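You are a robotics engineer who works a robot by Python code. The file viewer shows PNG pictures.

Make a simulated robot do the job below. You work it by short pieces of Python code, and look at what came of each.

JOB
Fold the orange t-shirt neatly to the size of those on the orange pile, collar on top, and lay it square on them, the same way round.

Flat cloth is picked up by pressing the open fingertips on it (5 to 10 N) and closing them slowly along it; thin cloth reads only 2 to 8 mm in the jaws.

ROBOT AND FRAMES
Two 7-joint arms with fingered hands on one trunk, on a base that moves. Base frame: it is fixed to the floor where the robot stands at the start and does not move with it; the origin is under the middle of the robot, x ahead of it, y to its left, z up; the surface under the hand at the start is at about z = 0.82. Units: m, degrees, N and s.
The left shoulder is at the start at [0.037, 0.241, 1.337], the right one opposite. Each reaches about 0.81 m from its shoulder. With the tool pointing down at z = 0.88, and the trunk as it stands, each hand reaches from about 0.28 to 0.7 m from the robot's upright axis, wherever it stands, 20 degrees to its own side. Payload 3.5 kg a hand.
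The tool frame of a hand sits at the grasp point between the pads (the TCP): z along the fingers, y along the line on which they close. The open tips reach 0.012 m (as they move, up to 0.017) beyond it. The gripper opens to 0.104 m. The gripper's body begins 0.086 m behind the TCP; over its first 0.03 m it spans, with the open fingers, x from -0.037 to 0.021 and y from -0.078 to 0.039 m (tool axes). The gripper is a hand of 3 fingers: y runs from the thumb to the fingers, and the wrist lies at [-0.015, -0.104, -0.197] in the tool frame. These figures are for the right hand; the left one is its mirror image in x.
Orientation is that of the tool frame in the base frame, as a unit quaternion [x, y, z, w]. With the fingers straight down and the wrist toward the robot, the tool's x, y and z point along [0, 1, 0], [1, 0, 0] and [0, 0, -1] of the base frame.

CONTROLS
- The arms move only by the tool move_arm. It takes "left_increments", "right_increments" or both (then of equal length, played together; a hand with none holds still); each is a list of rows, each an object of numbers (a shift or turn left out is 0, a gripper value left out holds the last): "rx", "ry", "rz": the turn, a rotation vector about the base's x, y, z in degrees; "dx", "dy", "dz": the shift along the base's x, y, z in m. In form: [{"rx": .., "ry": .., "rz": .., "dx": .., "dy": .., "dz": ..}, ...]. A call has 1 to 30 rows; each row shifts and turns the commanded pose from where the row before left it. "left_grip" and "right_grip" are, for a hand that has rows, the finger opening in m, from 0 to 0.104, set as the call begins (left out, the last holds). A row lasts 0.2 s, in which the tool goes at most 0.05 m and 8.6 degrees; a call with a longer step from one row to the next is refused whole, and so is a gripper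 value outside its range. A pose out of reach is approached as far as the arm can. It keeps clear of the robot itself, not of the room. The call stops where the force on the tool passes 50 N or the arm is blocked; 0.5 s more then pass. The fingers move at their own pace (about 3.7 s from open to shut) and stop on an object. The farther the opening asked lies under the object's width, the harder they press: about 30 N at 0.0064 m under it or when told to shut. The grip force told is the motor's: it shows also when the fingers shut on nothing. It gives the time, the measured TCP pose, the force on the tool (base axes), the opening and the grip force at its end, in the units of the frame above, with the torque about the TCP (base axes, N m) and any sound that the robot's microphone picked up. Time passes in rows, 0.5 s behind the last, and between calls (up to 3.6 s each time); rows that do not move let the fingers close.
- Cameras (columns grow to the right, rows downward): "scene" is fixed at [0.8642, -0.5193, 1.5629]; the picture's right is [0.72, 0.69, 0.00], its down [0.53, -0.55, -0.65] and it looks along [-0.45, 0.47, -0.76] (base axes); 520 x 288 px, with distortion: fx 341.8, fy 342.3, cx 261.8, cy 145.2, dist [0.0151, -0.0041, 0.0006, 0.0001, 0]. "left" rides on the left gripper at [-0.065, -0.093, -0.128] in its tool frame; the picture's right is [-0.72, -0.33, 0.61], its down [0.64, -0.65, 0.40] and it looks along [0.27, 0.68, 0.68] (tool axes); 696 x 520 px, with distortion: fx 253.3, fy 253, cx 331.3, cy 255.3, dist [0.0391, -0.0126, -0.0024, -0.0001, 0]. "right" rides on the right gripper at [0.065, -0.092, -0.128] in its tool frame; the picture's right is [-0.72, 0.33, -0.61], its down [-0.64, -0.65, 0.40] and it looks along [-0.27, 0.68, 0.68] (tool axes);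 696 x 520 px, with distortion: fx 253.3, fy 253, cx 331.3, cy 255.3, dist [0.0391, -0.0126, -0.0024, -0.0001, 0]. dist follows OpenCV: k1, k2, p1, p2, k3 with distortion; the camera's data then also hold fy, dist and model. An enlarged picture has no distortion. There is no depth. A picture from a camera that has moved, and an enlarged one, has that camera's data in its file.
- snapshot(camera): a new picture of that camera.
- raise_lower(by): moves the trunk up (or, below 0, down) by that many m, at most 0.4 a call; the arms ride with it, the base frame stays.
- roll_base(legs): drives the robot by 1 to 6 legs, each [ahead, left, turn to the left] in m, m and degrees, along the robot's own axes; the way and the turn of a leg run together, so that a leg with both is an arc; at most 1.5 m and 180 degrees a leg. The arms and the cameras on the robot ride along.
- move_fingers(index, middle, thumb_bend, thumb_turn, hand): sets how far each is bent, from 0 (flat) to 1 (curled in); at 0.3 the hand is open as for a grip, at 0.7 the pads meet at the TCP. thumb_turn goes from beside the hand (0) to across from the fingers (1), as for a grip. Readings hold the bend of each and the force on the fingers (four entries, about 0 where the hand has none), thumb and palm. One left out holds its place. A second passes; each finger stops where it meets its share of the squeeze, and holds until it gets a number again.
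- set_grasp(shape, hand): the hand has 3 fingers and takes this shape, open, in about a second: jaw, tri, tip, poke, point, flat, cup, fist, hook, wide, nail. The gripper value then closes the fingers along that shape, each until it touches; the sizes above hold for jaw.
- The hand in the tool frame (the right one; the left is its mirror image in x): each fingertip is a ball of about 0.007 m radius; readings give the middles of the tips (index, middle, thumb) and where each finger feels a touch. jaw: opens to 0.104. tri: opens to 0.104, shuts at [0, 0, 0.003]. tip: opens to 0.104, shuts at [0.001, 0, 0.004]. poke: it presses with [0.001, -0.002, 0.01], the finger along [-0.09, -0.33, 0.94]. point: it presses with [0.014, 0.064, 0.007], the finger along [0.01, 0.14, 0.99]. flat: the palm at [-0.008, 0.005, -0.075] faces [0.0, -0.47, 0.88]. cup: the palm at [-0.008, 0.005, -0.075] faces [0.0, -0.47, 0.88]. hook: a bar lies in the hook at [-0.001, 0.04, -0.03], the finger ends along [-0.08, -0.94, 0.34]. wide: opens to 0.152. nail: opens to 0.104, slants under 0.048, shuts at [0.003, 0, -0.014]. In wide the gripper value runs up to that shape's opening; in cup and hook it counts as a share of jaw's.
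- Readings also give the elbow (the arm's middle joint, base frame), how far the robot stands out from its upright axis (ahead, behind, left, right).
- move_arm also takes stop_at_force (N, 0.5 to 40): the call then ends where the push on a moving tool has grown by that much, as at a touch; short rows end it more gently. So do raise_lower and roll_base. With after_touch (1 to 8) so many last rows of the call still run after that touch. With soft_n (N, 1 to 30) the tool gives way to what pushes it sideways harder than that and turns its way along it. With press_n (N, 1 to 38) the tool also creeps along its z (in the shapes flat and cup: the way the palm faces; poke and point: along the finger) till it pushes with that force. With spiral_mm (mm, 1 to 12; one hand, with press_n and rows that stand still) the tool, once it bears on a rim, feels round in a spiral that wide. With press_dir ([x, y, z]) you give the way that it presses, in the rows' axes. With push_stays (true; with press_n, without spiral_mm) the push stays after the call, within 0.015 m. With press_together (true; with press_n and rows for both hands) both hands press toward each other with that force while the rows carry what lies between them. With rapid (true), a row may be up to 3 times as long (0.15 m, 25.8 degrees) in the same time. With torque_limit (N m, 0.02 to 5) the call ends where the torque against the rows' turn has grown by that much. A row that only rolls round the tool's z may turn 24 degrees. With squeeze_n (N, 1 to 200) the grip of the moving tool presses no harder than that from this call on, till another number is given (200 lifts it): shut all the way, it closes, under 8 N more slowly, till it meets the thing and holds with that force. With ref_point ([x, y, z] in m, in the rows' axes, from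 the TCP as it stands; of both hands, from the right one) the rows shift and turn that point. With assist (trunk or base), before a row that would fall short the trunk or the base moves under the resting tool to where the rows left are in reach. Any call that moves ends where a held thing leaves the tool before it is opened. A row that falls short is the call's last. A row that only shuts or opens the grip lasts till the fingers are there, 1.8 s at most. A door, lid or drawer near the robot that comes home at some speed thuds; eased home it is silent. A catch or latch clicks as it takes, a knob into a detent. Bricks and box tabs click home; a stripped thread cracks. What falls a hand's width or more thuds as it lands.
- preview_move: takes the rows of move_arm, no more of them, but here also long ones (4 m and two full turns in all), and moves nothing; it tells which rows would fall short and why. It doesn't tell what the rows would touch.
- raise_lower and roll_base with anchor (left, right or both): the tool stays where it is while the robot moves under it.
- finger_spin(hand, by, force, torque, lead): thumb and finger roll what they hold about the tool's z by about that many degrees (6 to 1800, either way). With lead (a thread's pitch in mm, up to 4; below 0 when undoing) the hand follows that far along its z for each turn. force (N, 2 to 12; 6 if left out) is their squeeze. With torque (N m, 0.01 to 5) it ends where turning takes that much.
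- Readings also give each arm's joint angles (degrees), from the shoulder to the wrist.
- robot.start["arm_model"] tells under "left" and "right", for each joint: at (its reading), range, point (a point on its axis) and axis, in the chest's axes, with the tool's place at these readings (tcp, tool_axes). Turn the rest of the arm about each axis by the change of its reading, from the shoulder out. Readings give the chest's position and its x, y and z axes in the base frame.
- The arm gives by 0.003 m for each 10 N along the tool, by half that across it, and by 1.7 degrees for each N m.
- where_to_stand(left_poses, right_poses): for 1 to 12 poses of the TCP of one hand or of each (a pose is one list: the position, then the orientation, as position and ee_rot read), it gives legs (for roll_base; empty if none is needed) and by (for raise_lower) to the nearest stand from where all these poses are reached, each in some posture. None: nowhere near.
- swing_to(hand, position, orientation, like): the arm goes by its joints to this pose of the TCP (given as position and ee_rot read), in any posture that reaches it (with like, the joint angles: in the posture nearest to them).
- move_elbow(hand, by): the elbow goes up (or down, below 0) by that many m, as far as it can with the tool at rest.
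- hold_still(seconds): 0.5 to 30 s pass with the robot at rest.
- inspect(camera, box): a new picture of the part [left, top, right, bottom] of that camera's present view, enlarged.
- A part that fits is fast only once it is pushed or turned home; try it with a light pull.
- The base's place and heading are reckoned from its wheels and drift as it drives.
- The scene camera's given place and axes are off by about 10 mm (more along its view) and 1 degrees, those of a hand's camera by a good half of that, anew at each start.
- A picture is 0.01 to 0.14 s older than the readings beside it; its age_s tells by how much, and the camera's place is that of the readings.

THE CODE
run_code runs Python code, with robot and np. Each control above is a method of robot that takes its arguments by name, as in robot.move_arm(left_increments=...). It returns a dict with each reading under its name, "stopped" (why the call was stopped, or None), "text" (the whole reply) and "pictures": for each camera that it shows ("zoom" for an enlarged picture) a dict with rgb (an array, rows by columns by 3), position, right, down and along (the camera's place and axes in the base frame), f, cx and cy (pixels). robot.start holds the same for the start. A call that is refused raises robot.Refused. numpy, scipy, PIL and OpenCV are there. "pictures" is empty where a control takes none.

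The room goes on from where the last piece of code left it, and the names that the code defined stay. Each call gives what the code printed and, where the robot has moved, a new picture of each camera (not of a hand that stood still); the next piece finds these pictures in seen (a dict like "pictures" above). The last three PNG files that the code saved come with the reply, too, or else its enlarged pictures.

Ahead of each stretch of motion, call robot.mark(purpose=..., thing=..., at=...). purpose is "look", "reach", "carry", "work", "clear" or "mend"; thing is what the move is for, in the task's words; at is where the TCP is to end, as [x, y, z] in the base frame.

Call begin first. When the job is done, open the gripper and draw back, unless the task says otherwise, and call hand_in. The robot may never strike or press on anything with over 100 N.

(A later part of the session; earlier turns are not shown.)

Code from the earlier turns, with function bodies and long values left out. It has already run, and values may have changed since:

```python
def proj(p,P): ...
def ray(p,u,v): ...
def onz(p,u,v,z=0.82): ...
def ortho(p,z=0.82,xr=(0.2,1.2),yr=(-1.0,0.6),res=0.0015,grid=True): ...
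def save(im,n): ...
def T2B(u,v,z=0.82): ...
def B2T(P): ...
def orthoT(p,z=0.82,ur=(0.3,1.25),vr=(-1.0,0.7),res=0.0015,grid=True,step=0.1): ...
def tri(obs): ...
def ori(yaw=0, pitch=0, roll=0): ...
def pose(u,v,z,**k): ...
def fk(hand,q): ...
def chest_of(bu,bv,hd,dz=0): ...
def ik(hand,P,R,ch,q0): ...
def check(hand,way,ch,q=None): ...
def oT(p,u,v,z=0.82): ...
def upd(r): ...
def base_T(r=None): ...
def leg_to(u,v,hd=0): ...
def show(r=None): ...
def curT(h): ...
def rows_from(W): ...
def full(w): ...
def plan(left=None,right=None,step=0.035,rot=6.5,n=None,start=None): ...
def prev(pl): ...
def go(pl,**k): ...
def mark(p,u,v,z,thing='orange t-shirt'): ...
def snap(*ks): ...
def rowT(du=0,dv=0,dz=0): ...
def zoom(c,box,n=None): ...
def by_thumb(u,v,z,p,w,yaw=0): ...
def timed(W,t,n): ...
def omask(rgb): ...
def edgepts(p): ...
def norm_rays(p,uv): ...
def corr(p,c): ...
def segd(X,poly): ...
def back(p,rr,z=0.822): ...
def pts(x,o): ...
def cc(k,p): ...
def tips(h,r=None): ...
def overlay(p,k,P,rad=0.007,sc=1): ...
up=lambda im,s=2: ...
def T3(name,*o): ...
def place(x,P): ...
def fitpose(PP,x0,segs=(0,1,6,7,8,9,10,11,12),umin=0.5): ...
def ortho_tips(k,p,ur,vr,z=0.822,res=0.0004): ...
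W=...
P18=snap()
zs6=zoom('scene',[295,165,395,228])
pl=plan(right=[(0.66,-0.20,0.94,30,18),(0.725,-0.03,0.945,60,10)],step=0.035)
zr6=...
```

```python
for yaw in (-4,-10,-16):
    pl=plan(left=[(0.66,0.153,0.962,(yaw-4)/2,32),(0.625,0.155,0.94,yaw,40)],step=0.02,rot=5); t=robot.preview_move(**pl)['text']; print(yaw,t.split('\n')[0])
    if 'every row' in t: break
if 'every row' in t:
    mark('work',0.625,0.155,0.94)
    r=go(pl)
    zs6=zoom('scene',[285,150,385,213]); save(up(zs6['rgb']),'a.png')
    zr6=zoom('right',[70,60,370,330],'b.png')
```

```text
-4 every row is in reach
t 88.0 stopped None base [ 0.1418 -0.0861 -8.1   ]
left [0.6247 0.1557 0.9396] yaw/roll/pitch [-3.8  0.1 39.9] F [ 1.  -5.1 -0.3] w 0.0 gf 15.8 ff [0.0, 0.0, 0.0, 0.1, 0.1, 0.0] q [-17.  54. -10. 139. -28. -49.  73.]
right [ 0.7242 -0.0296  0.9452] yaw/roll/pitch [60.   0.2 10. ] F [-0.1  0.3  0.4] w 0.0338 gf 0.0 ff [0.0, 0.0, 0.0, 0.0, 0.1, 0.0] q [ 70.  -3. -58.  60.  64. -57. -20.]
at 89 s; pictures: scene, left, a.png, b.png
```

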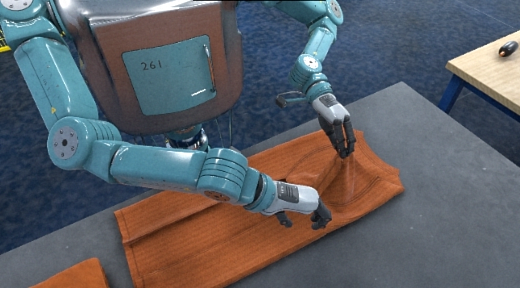

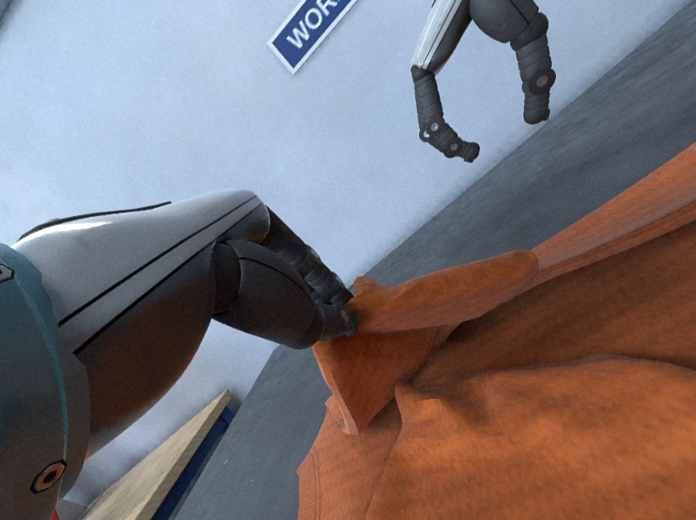

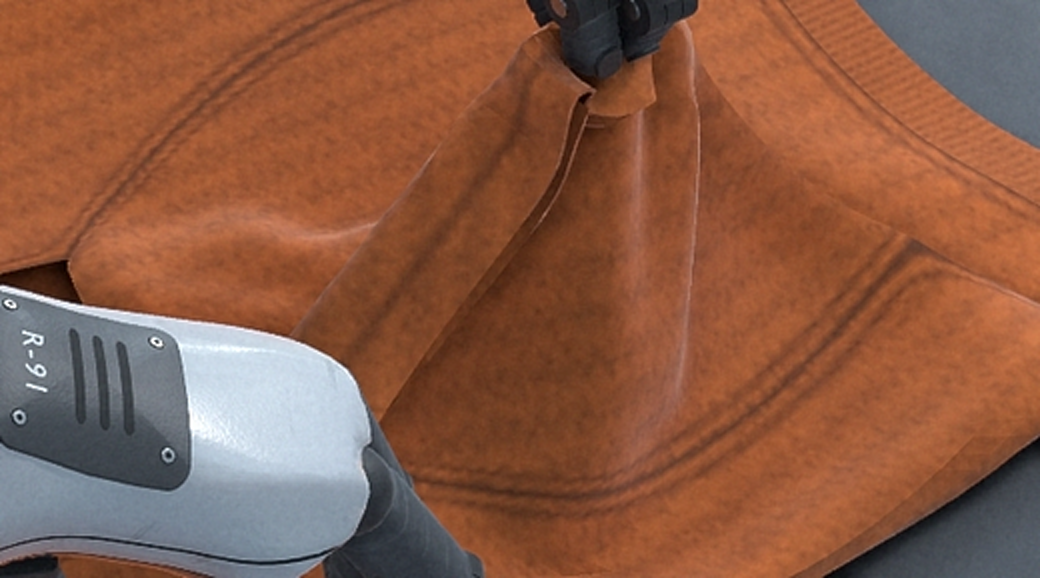

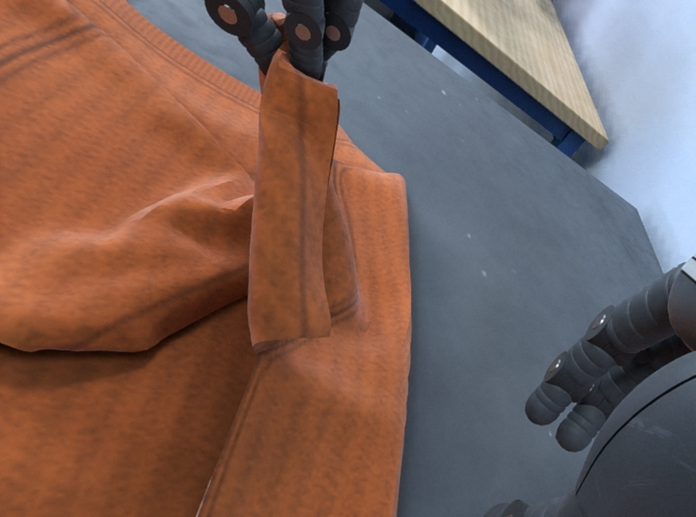

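```python
zl6=zoom('left',[440,200,600,320],'a.png')
pl_=snap('left')['left']
A=T3('armpit',('right',zr6,259,356),('left',pl_,538,272))
A2=T3('crease',('right',zr6,251,345),('left',pl_,537,256))
for z in (0.86,0.87,0.88,0.89,0.90):
    X=B2T(onz(cc('right',zr6),330,336,z)); print(z,np.round(X,4),np.round(np.linalg.norm(X-A2),4))
T3('hem top',('right',zr6,337,88),('scene',zs6,592/2,92/2));
```

```text
armpit [0.6486 0.0434 0.8635] [[np.float64(0.6), np.float64(-0.3)], [np.float64(0.5), np.float64(0.1)]]
crease [0.6431 0.0391 0.876 ] [[np.float64(1.8), np.float64(-1.2)], [np.float64(1.6), np.float64(0.2)]]
0.86 [0.678  0.0689 0.86  ] 0.0486
0.87 [0.6747 0.0604 0.87  ] 0.0386
0.88 [0.6715 0.0518 0.88  ] 0.0313
0.89 [0.6682 0.0433 0.89  ] 0.0291
0.9 [0.665  0.0348 0.9   ] 0.0328
hem top [0.6428 0.143  0.9414] [[np.float64(-0.9), np.float64(-2.5)], [np.float64(0.1), np.float64(2.1)]]
at 89 s; pictures: a.png
```

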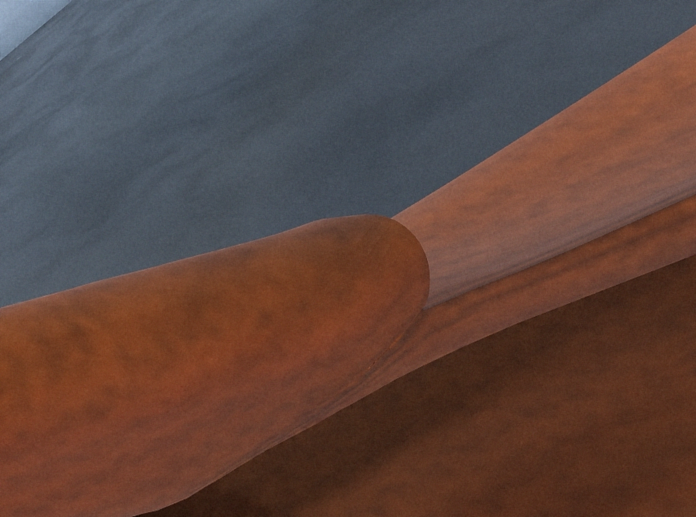

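```python
Cc=np.array([0.6355,0.0737,0.8986]); hg=np.array([-0.18,0.825,0.537]); hg/=np.linalg.norm(hg)
e1=np.array([hg[1],-hg[0],0]); e1/=np.linalg.norm(e1); e2=np.cross(e1,hg); print(e1,e2)
def S2(s,n,a=0): return tuple(Cc+s*e1+n*e2+a*hg)
pl=plan(right=[S2(0.016,0.028,-0.004)+(14,0,26)],step=0.025,rot=7); prev(pl)
mark('reach',*S2(0,0.028),thing='sleeve of the orange t-shirt')
if 'every row' in robot.preview_move(**pl)['text']:
    r=go(pl,right_grip=0.05)
    zr8=zoom('right',[170,170,430,400],'a.png'); zl8=zoom('left',[400,130,660,330],'b.png')
    print(np.round((B2T(tips('right'))-Cc)@np.array([e1,e2,hg]).T,4))
```

```text
[0.97701576 0.21316708 0.        ] [ 0.11439102 -0.52429216  0.84382014]
9 rows; every row is in reach
right fingertips at the last pose, as now bent (base frame): [[0.671, -0.118, 0.92], [0.67, -0.133, 0.912], [0.621, -0.122, 0.918]]
t 91.5 stopped None base [ 0.1418 -0.0861 -8.1   ]
left [0.6249 0.1558 0.9397] yaw/roll/pitch [-3.8  0.1 39.9] F [ 1.2 -4.6 -0.2] w 0.0 gf 16.7 ff [0.0, 0.0, 0.0, 0.0, 0.0, 0.1] q [-16.  54. -10. 139. -28. -49.  73.]
right [0.6558 0.0585 0.9212] yaw/roll/pitch [14.  26.1  0.1] F [0.6 0.6 0.4] w 0.0483 gf 0.0 ff [0.0, 0.0, 0.1, 0.0, 0.1, 0.0] q [ 76.  -5. -85.  74.  45. -52.  73.]
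[[ 0.0482  0.0241  0.0021]
 [ 0.0483  0.0267 -0.0137]
 [-0.0166  0.0265 -0.0051]]
at 91 s; pictures: scene, right, a.png, b.png
```

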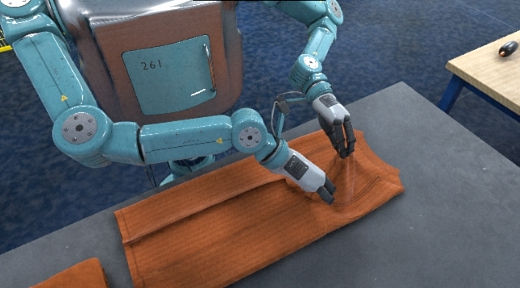

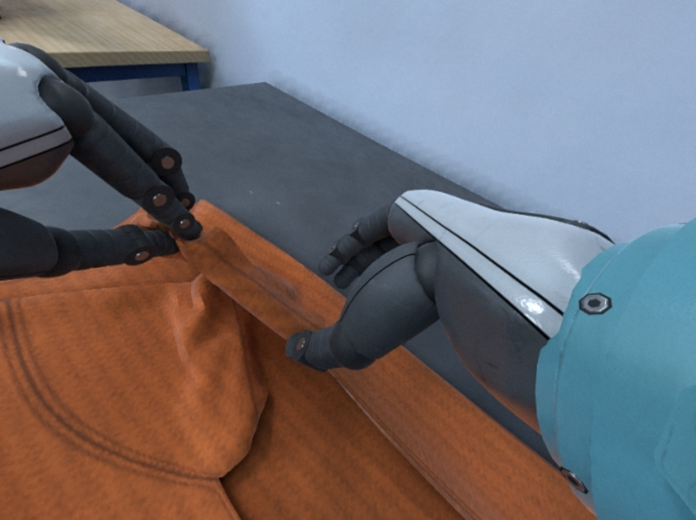

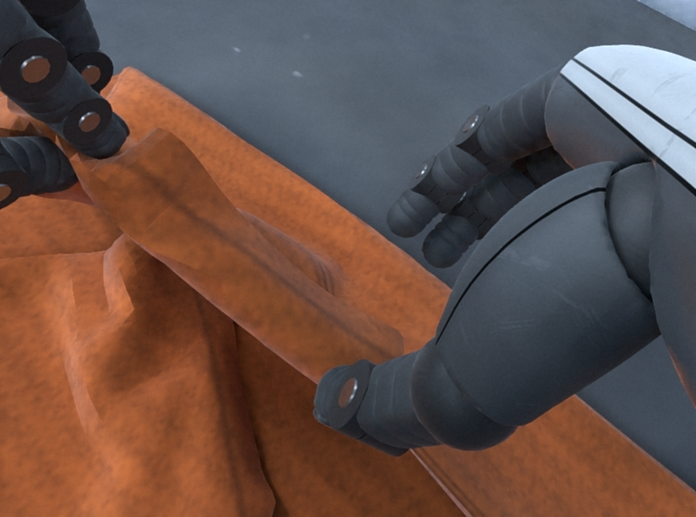

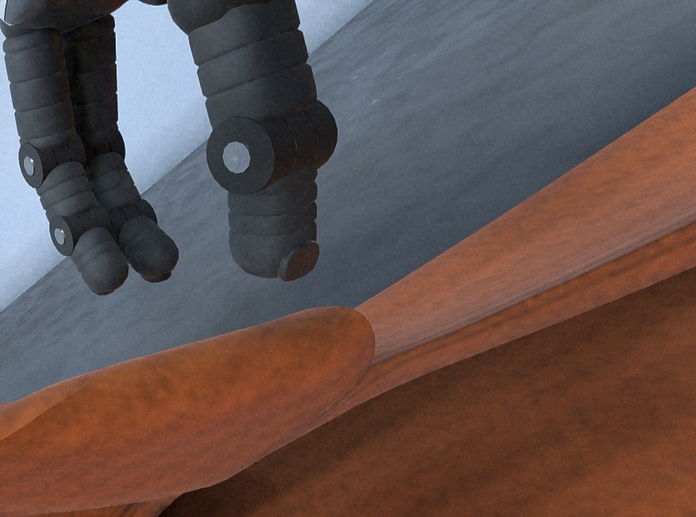

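```python
M=np.array([e1,e2,hg]).T
X=T3('corner',('right',zr6,330,336),('right',zr8,402,338)); print((X-Cc)@M)
X=T3('hem top',('right',zr6,337,88),('right',zr8,163,129)); print((X-Cc)@M)
def curve_pt(pa,ka,ua,va,pb,kb,poly):
    best=None
    for (u0,v0),(u1,v1) in zip(poly[:-1],poly[1:]):
        for t in np.linspace(0,1,30):
            X,e=tri([(cc(ka,pa),ua,va),(cc(kb,pb),u0+t*(u1-u0),v0+t*(v1-v0))]); s=np.abs(e).sum()
            if best is None or s<best[0]: best=(s,X)
    return B2T(best[1]),best[0]
for uv in [(200,167),(238,212),(290,257),(335,296),(370,318)]:
    X,s=curve_pt(zr8,'right',*uv,zr6,'right',[(337,88),(333,150),(324,215),(323,270),(330,336)]); print(uv,np.round((X-Cc)@M,4),s)
for uv in [(150,253),(240,322),(310,378)]:
    X,s=curve_pt(zr8,'right',*uv,zr6,'right',[(260,110),(254,200),(248,290),(251,345)]); print('crease',uv,np.round((X-Cc)@M,4),s)
```

```text
corner [0.6707 0.0518 0.8792] [[np.float64(-2.3), np.float64(0.5)], [np.float64(0.9), np.float64(-2.6)]]
[ 0.02976045 -0.00080987 -0.03478936]
hem top [0.6426 0.1373 0.9431] [[np.float64(-0.9), np.float64(0.2)], [np.float64(0.5), np.float64(-1.2)]]
[0.02047893 0.00496767 0.07505556]
(200, 167) [ 0.0248 -0.0038  0.0594] 0.30000000000000004
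(238, 212) [ 0.0276 -0.0123  0.0396] 0.0
(290, 257) [ 0.0259 -0.0081  0.0165] 0.0
(335, 296) [ 0.032  -0.0162 -0.0094] 0.2
(370, 318) [ 0.036  -0.0169 -0.0276] 0.0
crease (150, 253) [-0.0031 -0.0128  0.0515] 0.5
crease (240, 322) [-0.0025 -0.0104  0.0169] 0.6000000000000001
crease (310, 378) [-0.0011 -0.0115 -0.0148] 0.6000000000000001
at 91 s; pictures: none, as the robot has not moved
```

```python
r=go(plan(right=[S2(0.015,-0.023,-0.003)+(14,0,26)],step=0.016))
zoom('right',[170,170,430,400],'a.png')
W={'right':np.array([curT('right')]+[full(S2(s,n,-0.003)+(14,0,26)) for s,n in [(0.0065,-0.021),(0.008,-0.003),(0.0035,0.010),(0,0.014),(0,0.014)]])}
pl=timed(W,[0,3,5,7,9,11],11)
r=go(pl,right_grip=0.0,squeeze_n=16); print(r['right_fingertips'])
zoom('right',[170,170,430,400],'b.png'); zoom('left',[400,130,660,330],'c.png');
```

```text
t 93.0 stopped None base [ 0.1418 -0.0861 -8.    ]
left [0.6249 0.1558 0.9398] yaw/roll/pitch [-3.8  0.1 39.9] F [ 1.2 -4.6 -0.2] w 0.0 gf 16.2 ff [0.1, 0.0, 0.0, 0.0, 0.0, 0.0] q [-16.  54. -10. 139. -28. -49.  73.]
right [0.6481 0.0867 0.8768] yaw/roll/pitch [13.9 25.7 -0.3] F [0.1 0.3 0.6] w 0.0483 gf 0.0 ff [0.0, 0.1, 0.1, 0.0, 0.0, 0.0] q [ 71. -11. -87.  65.  41. -47.  72.]
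t 95.7 stopped None base [ 0.1418 -0.0861 -8.    ]
left [0.6248 0.1556 0.9397] yaw/roll/pitch [-3.8  0.1 39.9] F [ 1.  -5.2  0.2] w 0.0 gf 15.8 ff [0.0, 0.0, 0.0, 0.1, 0.0, 0.0] q [-16.  54. -10. 139. -28. -49.  73.]
right [0.6372 0.0637 0.909 ] yaw/roll/pitch [14.1 26.1  0.1] F [ 0.5  1.  -0.3] w 0.0 gf 16.1 ff [0.0, 0.0, 0.0, 0.1, 0.0, 0.0] q [ 74.  -5. -86.  77.  41. -52.  76.]
[[0.0087, 0.0018, 0.0042], [-0.0119, -0.0018, 0.0033], [-0.0005, -0.008, 0.0041]]
at 97 s; pictures: scene, right, a.png, b.png, c.png
```

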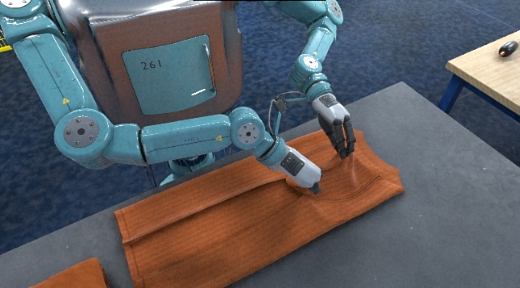

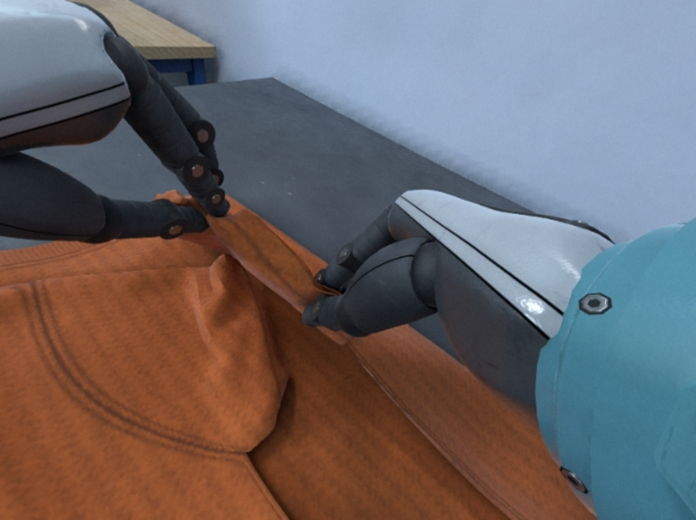

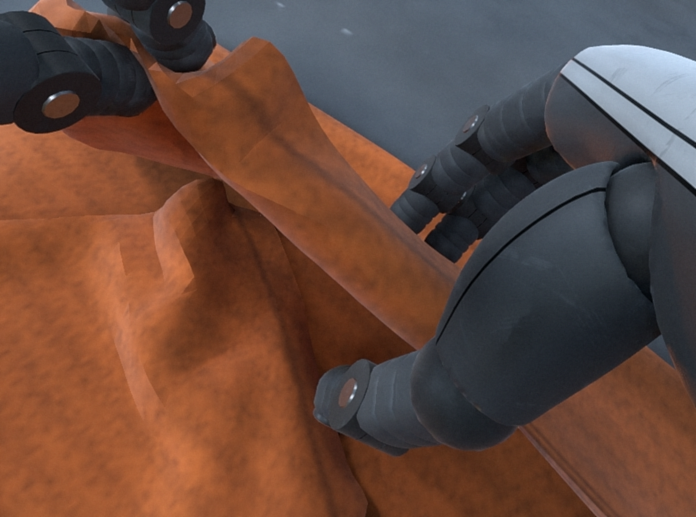

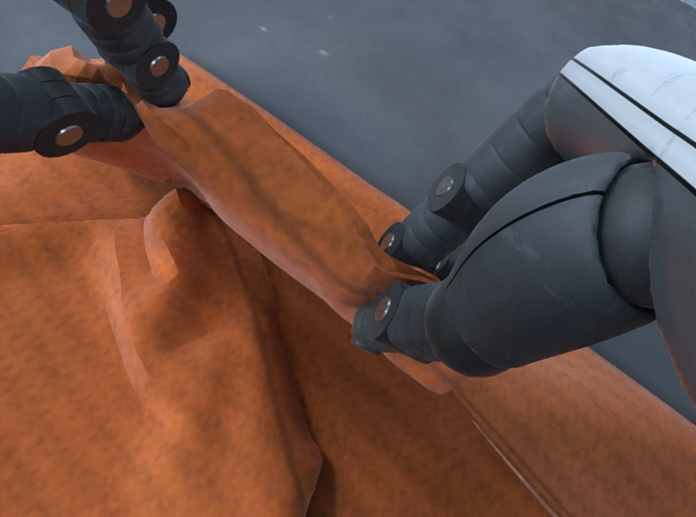

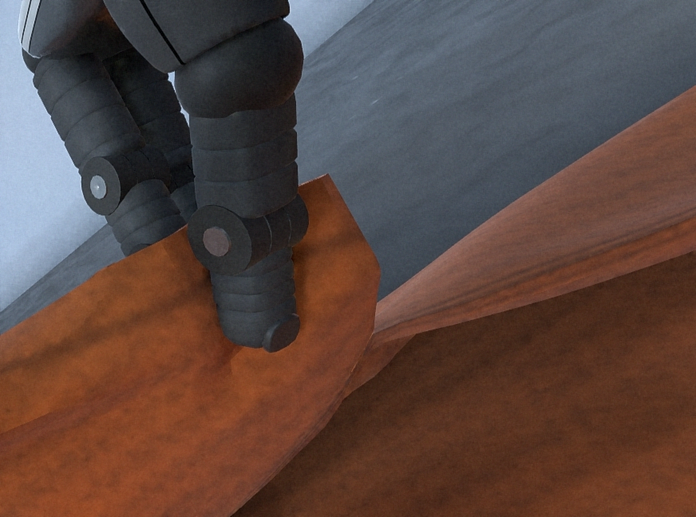

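```python
L=[(0.592,0.159,0.912,-9,39),(0.568,0.162,0.878,-13,37),(0.560,0.163,0.858,-15,36)]
R=[(0.602,0.066,0.902,22,14,17),(0.576,0.069,0.88,30,27,7),(0.566,0.070,0.863,35,35,0)]
pl=plan(left=L,right=R,step=0.016,rot=6); prev(pl)
if 'every row' in robot.preview_move(**pl)['text']:
    mark('work',0.566,0.07,0.863,thing='sleeve of the orange t-shirt')
    r=go(pl)
    P20=snap()
    save(orthoT(cc('scene',P20['scene']),z=0.826,ur=(0.35,0.95),vr=(-0.45,0.4),res=0.0008,step=0.05),'a.png')
    zoom('scene',[250,120,410,230],'b.png')
```

```text
10 rows; every row is in reach
left fingertips at the last pose, as now bent (base frame): [[0.587, -0.004, 0.857], [0.593, 0.008, 0.857], [0.58, 0.007, 0.849]]
right fingertips at the last pose, as now bent (base frame): [[0.566, -0.081, 0.861], [0.569, -0.1, 0.858], [0.56, -0.091, 0.855]]
t 99.6 stopped None base [ 0.1418 -0.0861 -8.    ]
left [0.5596 0.1627 0.8585] yaw/roll/pitch [-15.  -0.  36.] F [ 0.7 -4.6 -0.1] w 0.0 gf 15.5 ff [0.0, 0.0, 0.1, 0.0, 0.0, 0.0] q [-38.  49.  -1. 131. -45. -24.  84.]
right [0.5661 0.0702 0.8632] yaw/roll/pitch [34.9  0.1 35. ] F [0.7 1.2 1.2] w 0.0 gf 15.9 ff [0.0, 0.0, 0.1, 0.1, 0.0, 0.0] q [ 55.  -0. -98.  94. -24. -57.  82.]
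at 100 s; pictures: scene, right, left, a.png, b.png
```

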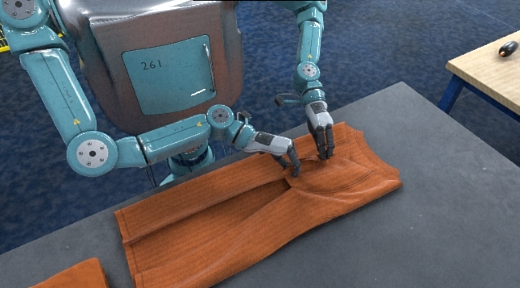

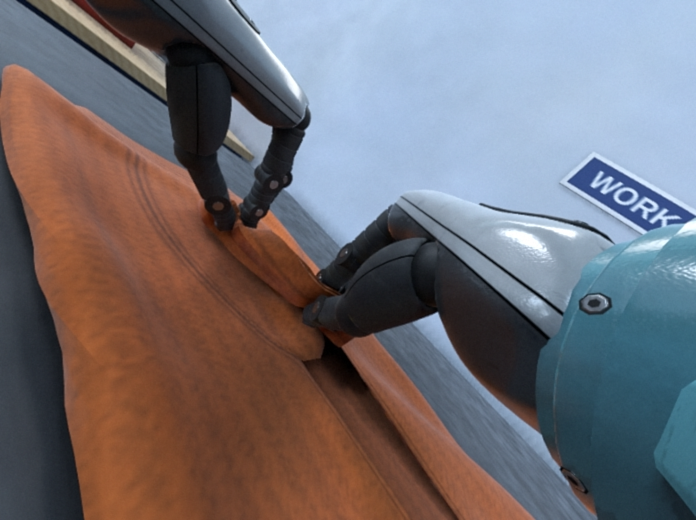

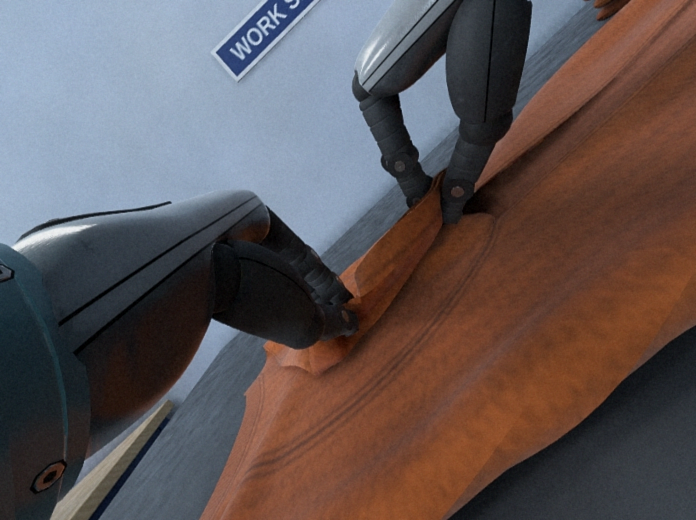

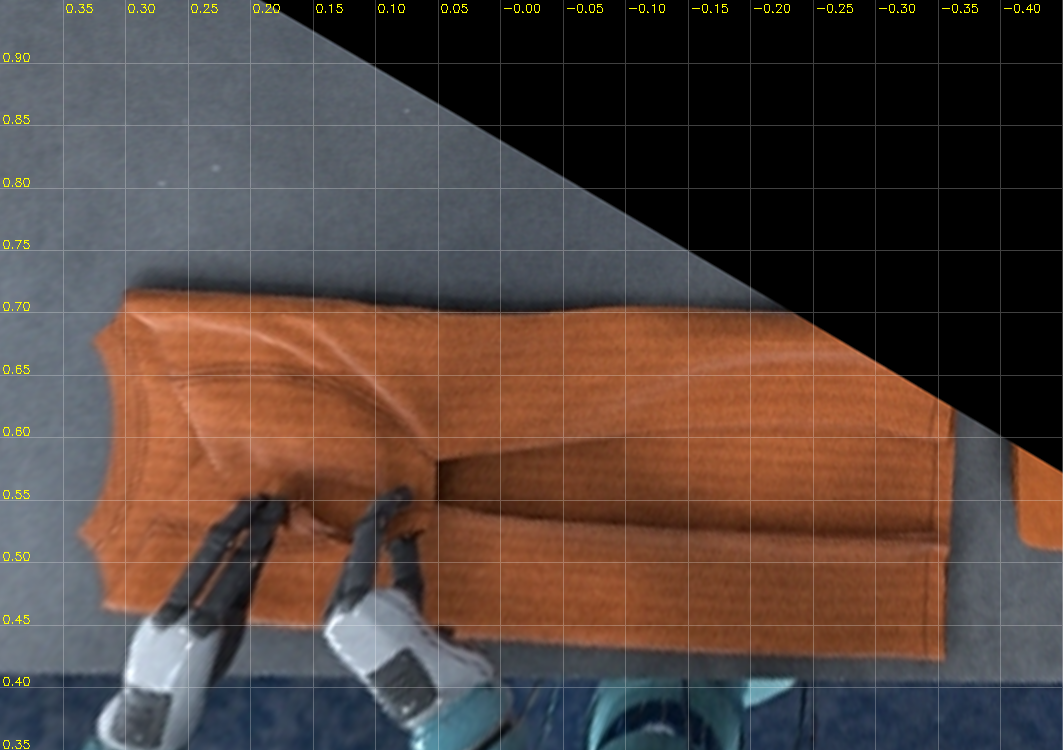

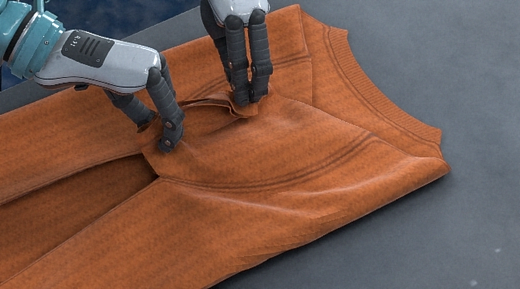

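```python
L=[(0.58,0.162,0.885,-13,36),(0.61,0.160,0.888,-10,38),(0.602,0.160,0.866,-10,38)]
R=[(0.585,0.069,0.888,35,35,0),(0.614,0.067,0.89,35,36,0),(0.604,0.067,0.87,35,37,0)]
pl=plan(left=L,right=R,step=0.014,rot=6); prev(pl)
if 'every row' in robot.preview_move(**pl)['text']:
    mark('work',0.604,0.067,0.87,thing='sleeve of the orange t-shirt')
    r=go(pl)
    P20=snap()
    save(orthoT(cc('scene',P20['scene']),z=0.828,ur=(0.35,0.95),vr=(-0.45,0.4),res=0.0008,step=0.05),'a.png')
    zoom('scene',[250,120,410,230],'b.png')
```

```text
8 rows; every row is in reach
left fingertips at the last pose, as now bent (base frame): [[0.627, -0.018, 0.865], [0.632, -0.006, 0.864], [0.62, -0.008, 0.856]]
right fingertips at the last pose, as now bent (base frame): [[0.601, -0.095, 0.868], [0.604, -0.114, 0.865], [0.595, -0.105, 0.861]]
t 102.5 stopped None base [ 0.1418 -0.0861 -8.1   ]
left [0.6026 0.16   0.8657] yaw/roll/pitch [-10.1   0.1  38. ] F [ 0.7 -5.4 -0.5] w 0.0 gf 15.5 ff [0.0, 0.0, 0.0, 0.1, 0.0, 0.1] q [-25.  50.  -9. 128. -41. -31.  82.]
right [0.604  0.0672 0.8694] yaw/roll/pitch [35.1 -0.1 36.9] F [0.6 0.7 1.1] w 0.0 gf 16.0 ff [0.0, 0.0, 0.1, 0.0, 0.0, 0.0] q [ 57.  -0. -96.  89. -24. -51.  83.]
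at 102 s; pictures: scene, right, left, a.png, b.png
```

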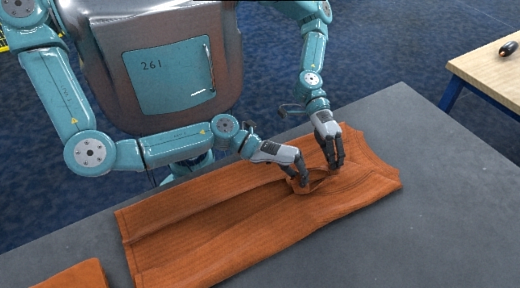

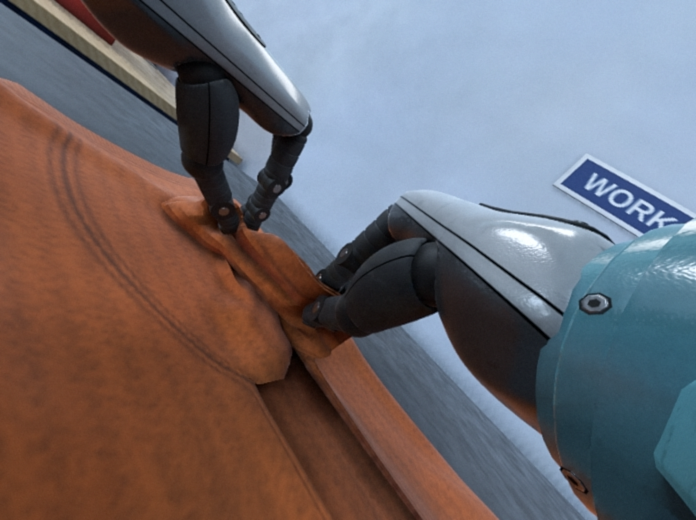

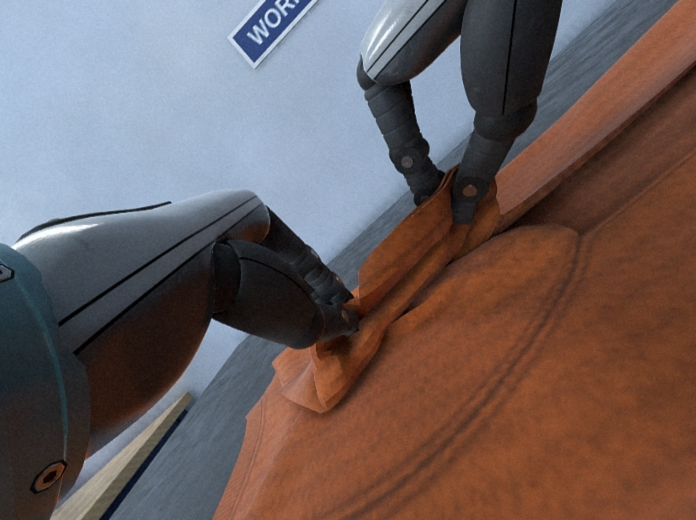

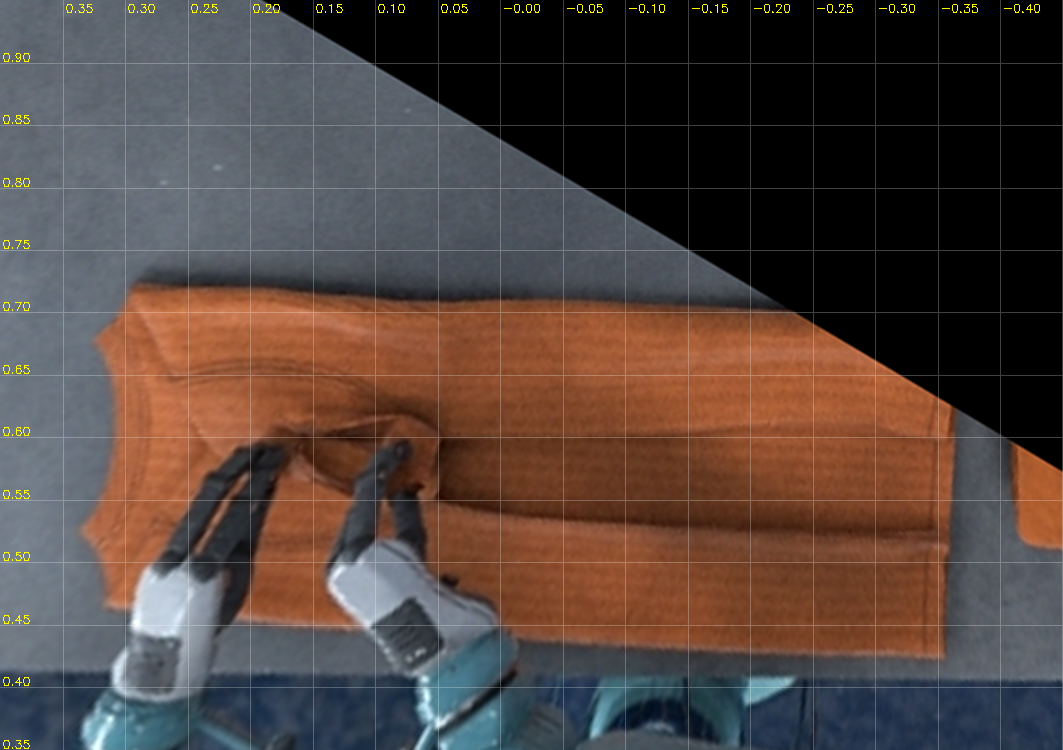

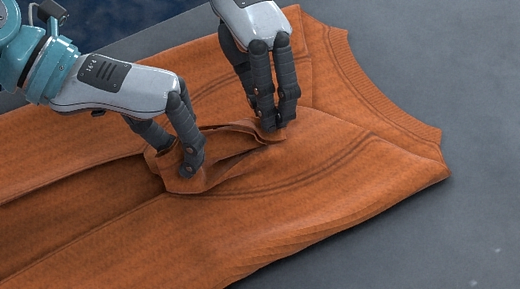

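```python
mark('mend',0.705,0.06,0.95,thing='sleeve of the orange t-shirt')
L=[(0.635,0.158,0.925,-8,34),(0.712,0.153,0.965,-6,28)]
R=[(0.635,0.066,0.917,30,28,5),(0.712,0.061,0.95,24,18,8)]
pl=plan(left=L,right=R,step=0.024,rot=6); prev(pl)
if 'every row' in robot.preview_move(**pl)['text']:
    r=go(pl)
    P20=snap('scene')
    save(orthoT(cc('scene',P20['scene']),z=0.828,ur=(0.35,0.95),vr=(-0.45,0.4),res=0.0008,step=0.05),'a.png')
```

```text
8 rows; every row is in reach
left fingertips at the last pose, as now bent (base frame): [[0.731, -0.054, 0.963], [0.735, -0.042, 0.963], [0.721, -0.045, 0.957]]
right fingertips at the last pose, as now bent (base frame): [[0.704, -0.131, 0.948], [0.703, -0.15, 0.944], [0.695, -0.139, 0.944]]
t 104.6 stopped None base [ 0.1418 -0.0861 -8.    ]
left [0.7122 0.1531 0.9649] yaw/roll/pitch [-6.  -0.  27.8] F [ 0.6 -4.3 -0.7] w 0.0 gf 16.6 ff [0.0, 0.1, 0.0, 0.1, 0.0, 0.0] q [ 20.  60. -24. 126.  11. -57.  57.]
right [0.7123 0.0609 0.9503] yaw/roll/pitch [23.9  8.  18. ] F [0.1 1.3 0.6] w 0.0 gf 16.2 ff [0.0, 0.0, 0.1, 0.1, 0.0, 0.1] q [ 79. -10. -87.  68.  27. -51.  67.]
at 105 s; pictures: scene, right, left, a.png
```

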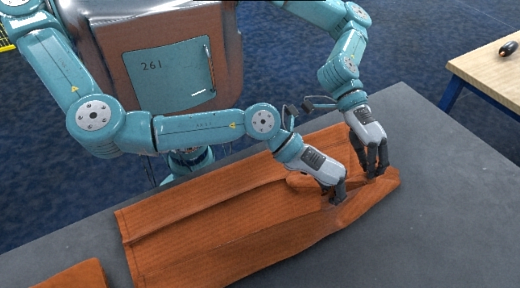

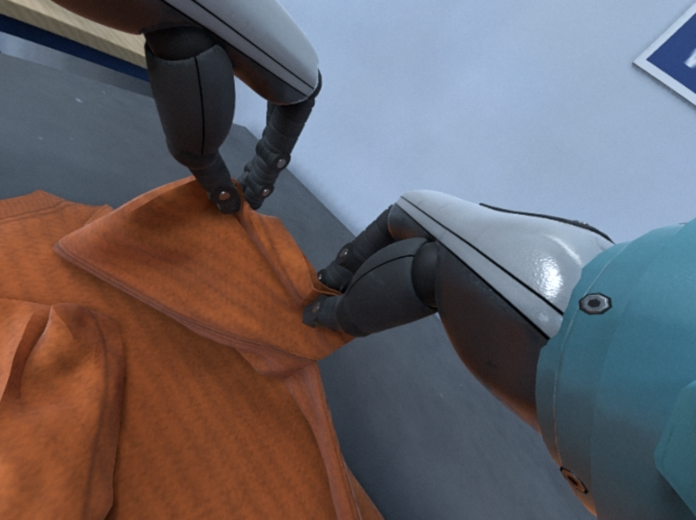

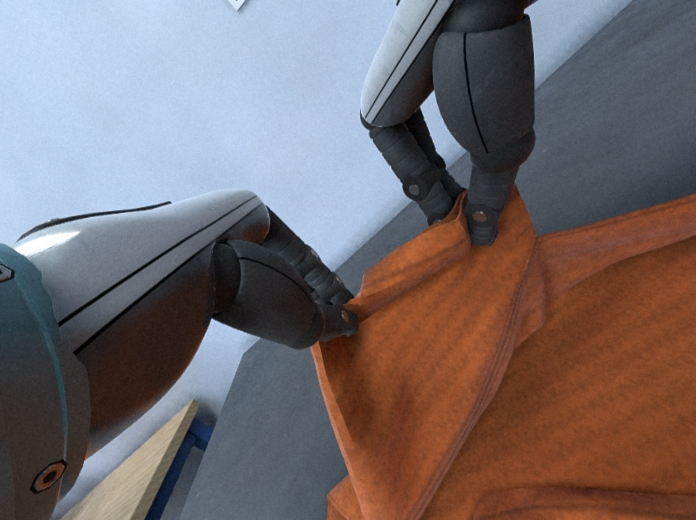

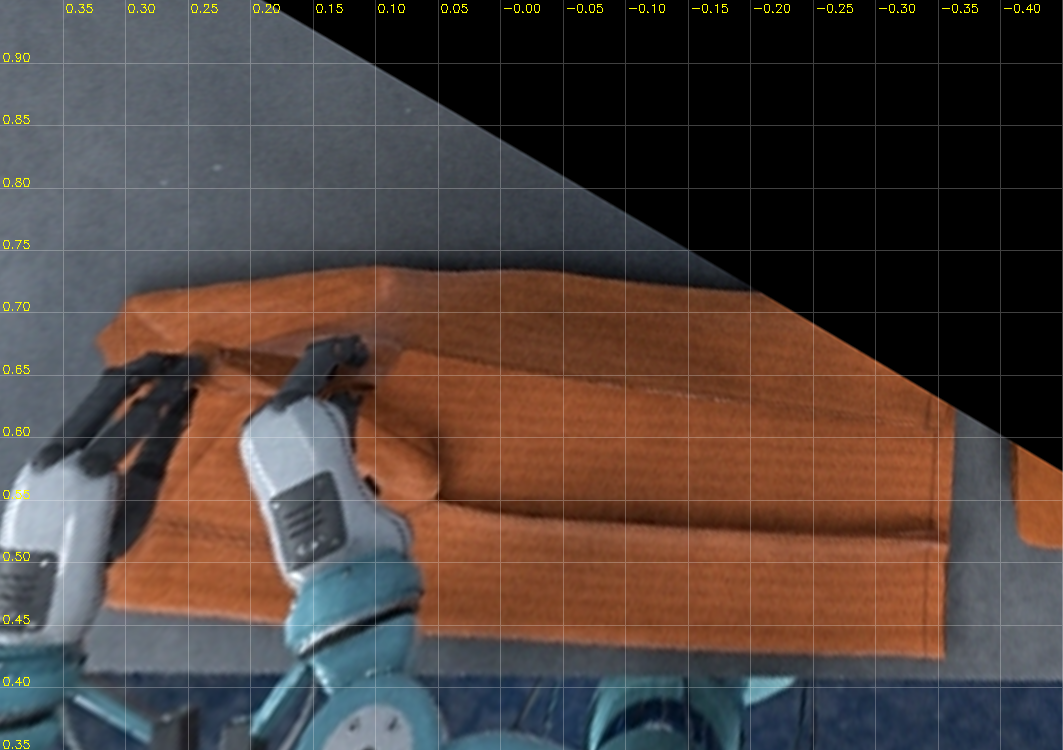

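```python
pl=plan(left=[(0.785,0.155,0.965,-4,22)],right=[(0.765,0.062,0.948,20,22,8)],step=0.022,rot=6); prev(pl)
if 'every row' in robot.preview_move(**pl)['text']:
    r=go(pl)
    P20=snap('scene')
    save(orthoT(cc('scene',P20['scene']),z=0.828,ur=(0.35,0.95),vr=(-0.45,0.4),res=0.0008,step=0.05),'a.png')
```

```text
5 rows; every row is in reach
left fingertips at the last pose, as now bent (base frame): [[0.801, -0.072, 0.963], [0.805, -0.06, 0.962], [0.791, -0.063, 0.958]]
right fingertips at the last pose, as now bent (base frame): [[0.756, -0.144, 0.946], [0.753, -0.163, 0.942], [0.747, -0.152, 0.941]]
t 106.4 stopped None base [ 0.1418 -0.0861 -8.    ]
left [0.7845 0.1537 0.9647] yaw/roll/pitch [-4.  -0.1 22.3] F [ 0.3 -4.  -0.3] w 0.0 gf 15.7 ff [0.0, 0.0, 0.1, 0.0, 0.0, 0.1] q [ 39.  51. -32. 108.  21. -60.  45.]
right [0.7647 0.062  0.9479] yaw/roll/pitch [20.1  8.  22.1] F [0.7 1.5 1.2] w 0.0 gf 16.1 ff [0.1, 0.1, 0.1, 0.0, 0.0, 0.0] q [ 78. -17. -86.  51.  23. -42.  67.]
at 107 s; pictures: scene, right, left, a.png
```

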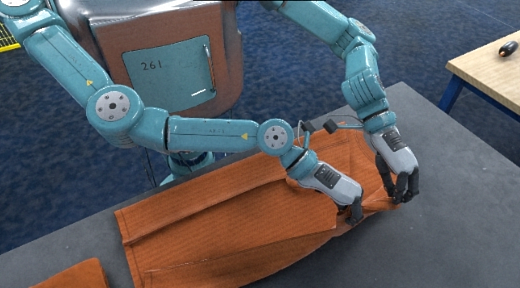

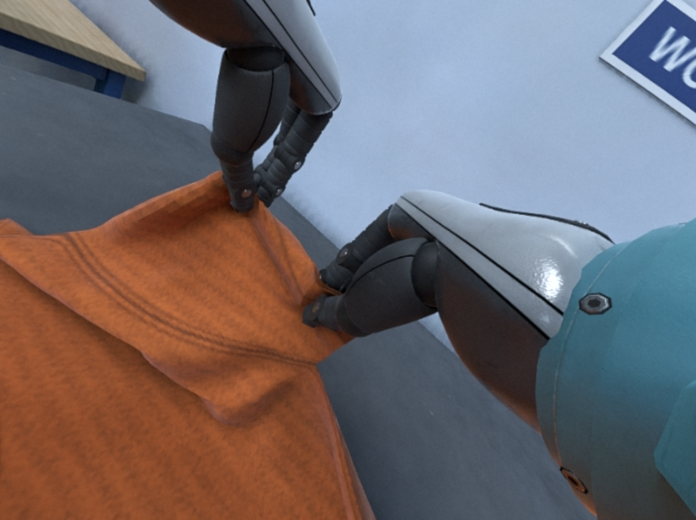

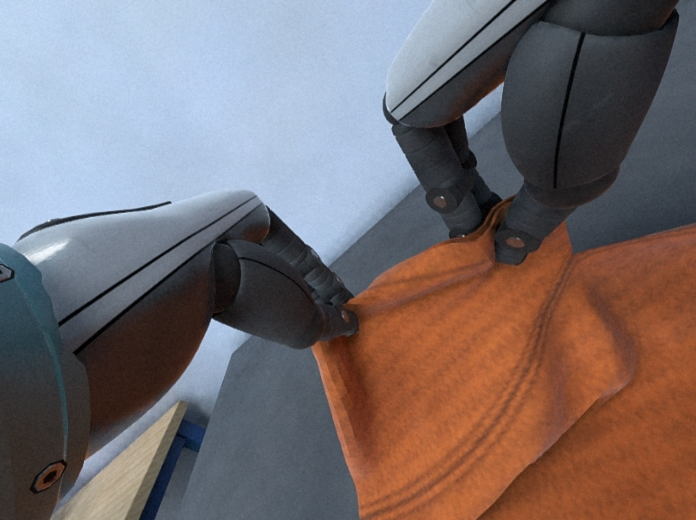

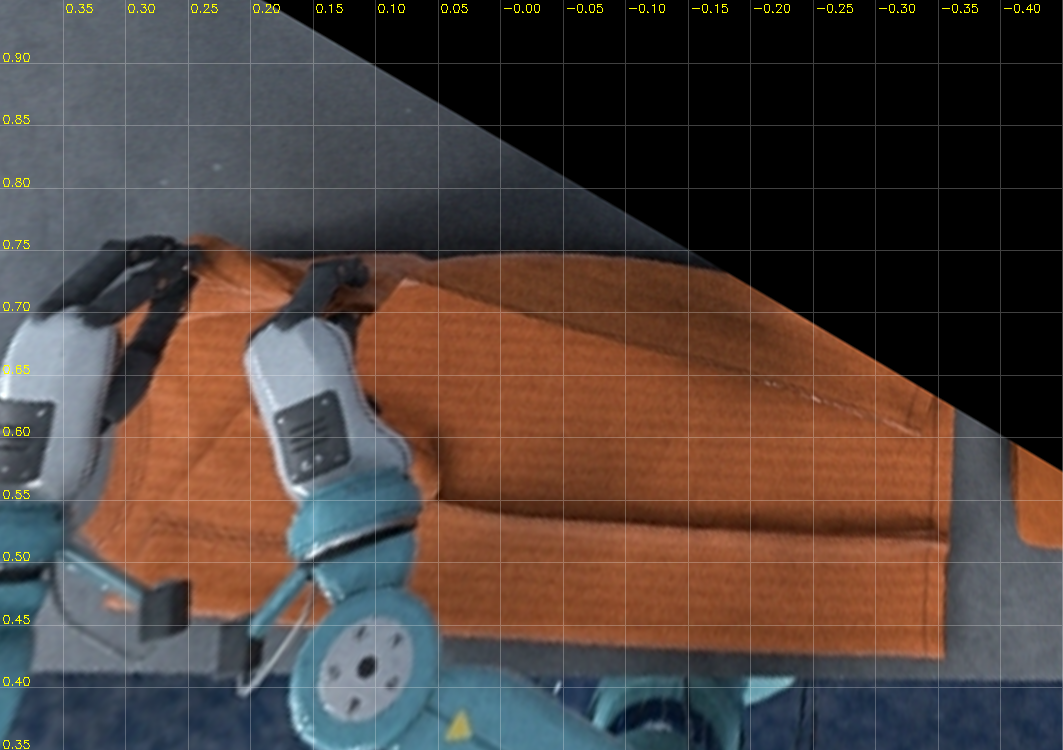

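```python
P21=snap('left','right')
zr9=zoom('right',[0,170,340,460],'a.png'); zl9=zoom('left',[400,240,696,520],'b.png')
T3('pleat end',('right',P21['right'],222,422),('left',P21['left'],635,368))
T3('armpit',('right',P21['right'],317,364),('left',P21['left'],571,252));
```

```text
pleat end [0.727  0.0531 0.8464] [[np.float64(4.2), np.float64(-2.0)], [np.float64(2.9), np.float64(5.4)]]
armpit [0.764  0.0315 0.9053] [[np.float64(-0.8), np.float64(0.3)], [np.float64(-0.4), np.float64(-1.1)]]
at 107 s; pictures: a.png, b.png
```

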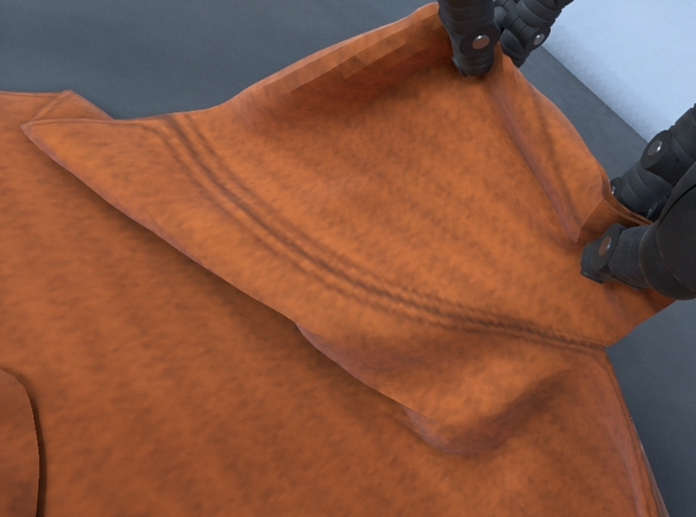

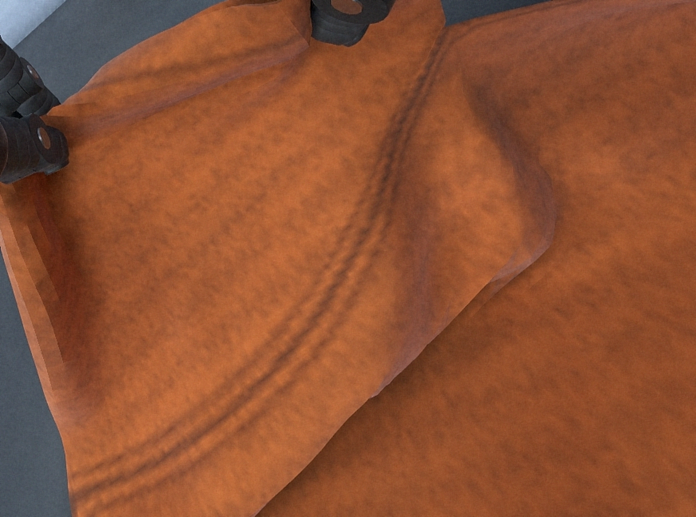

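```python
pl=plan(left=[(0.848,0.152,0.935,-2,22)],right=[(0.815,0.061,0.928,20,30,6)],step=0.02,rot=6); prev(pl)
if 'every row' in robot.preview_move(**pl)['text']:
    r=go(pl)
    P20=snap('scene')
    save(orthoT(cc('scene',P20['scene']),z=0.828,ur=(0.35,0.95),vr=(-0.45,0.4),res=0.0008,step=0.05),'a.png')
```

```text
5 rows; right hand would fall short: row 4, 5 (row 4: joint 2 at its end (1 is at the shoulder); short by 0.009 m and 1.0 degrees; the last pose is in reach with the trunk moved by -0.1 m; with assist the robot looks for a place from which the rows are in reach)
left fingertips at the last pose, as now bent (base frame): [[0.862, -0.092, 0.933], [0.865, -0.079, 0.933], [0.851, -0.083, 0.928]]
right fingertips at the last pose, as now bent (base frame): [[0.805, -0.159, 0.927], [0.802, -0.178, 0.922], [0.796, -0.167, 0.92]]
at 107 s; pictures: scene
```

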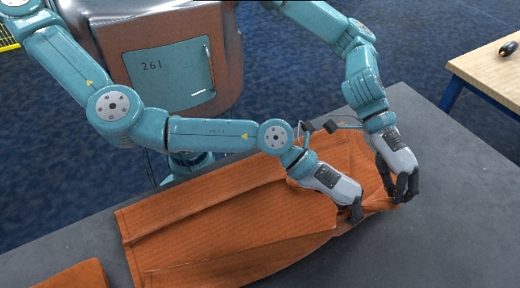

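```python
for R in [(0.812,0.061,0.932,24,36,8),(0.808,0.061,0.935,26,36,10),(0.80,0.06,0.94,28,36,10)]:
    pl=plan(left=[(0.843,0.152,0.94,-2,22)],right=[R],step=0.02,rot=6); t=robot.preview_move(**pl)['text']; print(R,t.split('\n')[0])
    if 'every row' in t: break
if 'every row' in t:
    r=go(pl)
    P20=snap('scene')
    save(orthoT(cc('scene',P20['scene']),z=0.828,ur=(0.35,0.95),vr=(-0.45,0.4),res=0.0008,step=0.05),'a.png')
```

```text
(0.812, 0.061, 0.932, 24, 36, 8) every row is in reach
t 108.5 stopped None base [ 0.1418 -0.0861 -8.1   ]
left [0.8427 0.1527 0.9399] yaw/roll/pitch [-2.   0.2 21.9] F [-0.6 -4.7 -0.7] w 0.0 gf 15.8 ff [0.1, 0.1, 0.1, 0.0, 0.0, 0.0] q [ 46.  42. -35.  91.  20. -54.  40.]
right [0.812  0.0606 0.9313] yaw/roll/pitch [24.1  7.9 36.1] F [1.2 1.8 1.4] w 0.0 gf 16.3 ff [0.0, 0.0, 0.1, 0.1, 0.0, 0.0] q [ 72. -23. -82.  30.  -9. -20.  85.]
at 109 s; pictures: scene, right, left, a.png
```

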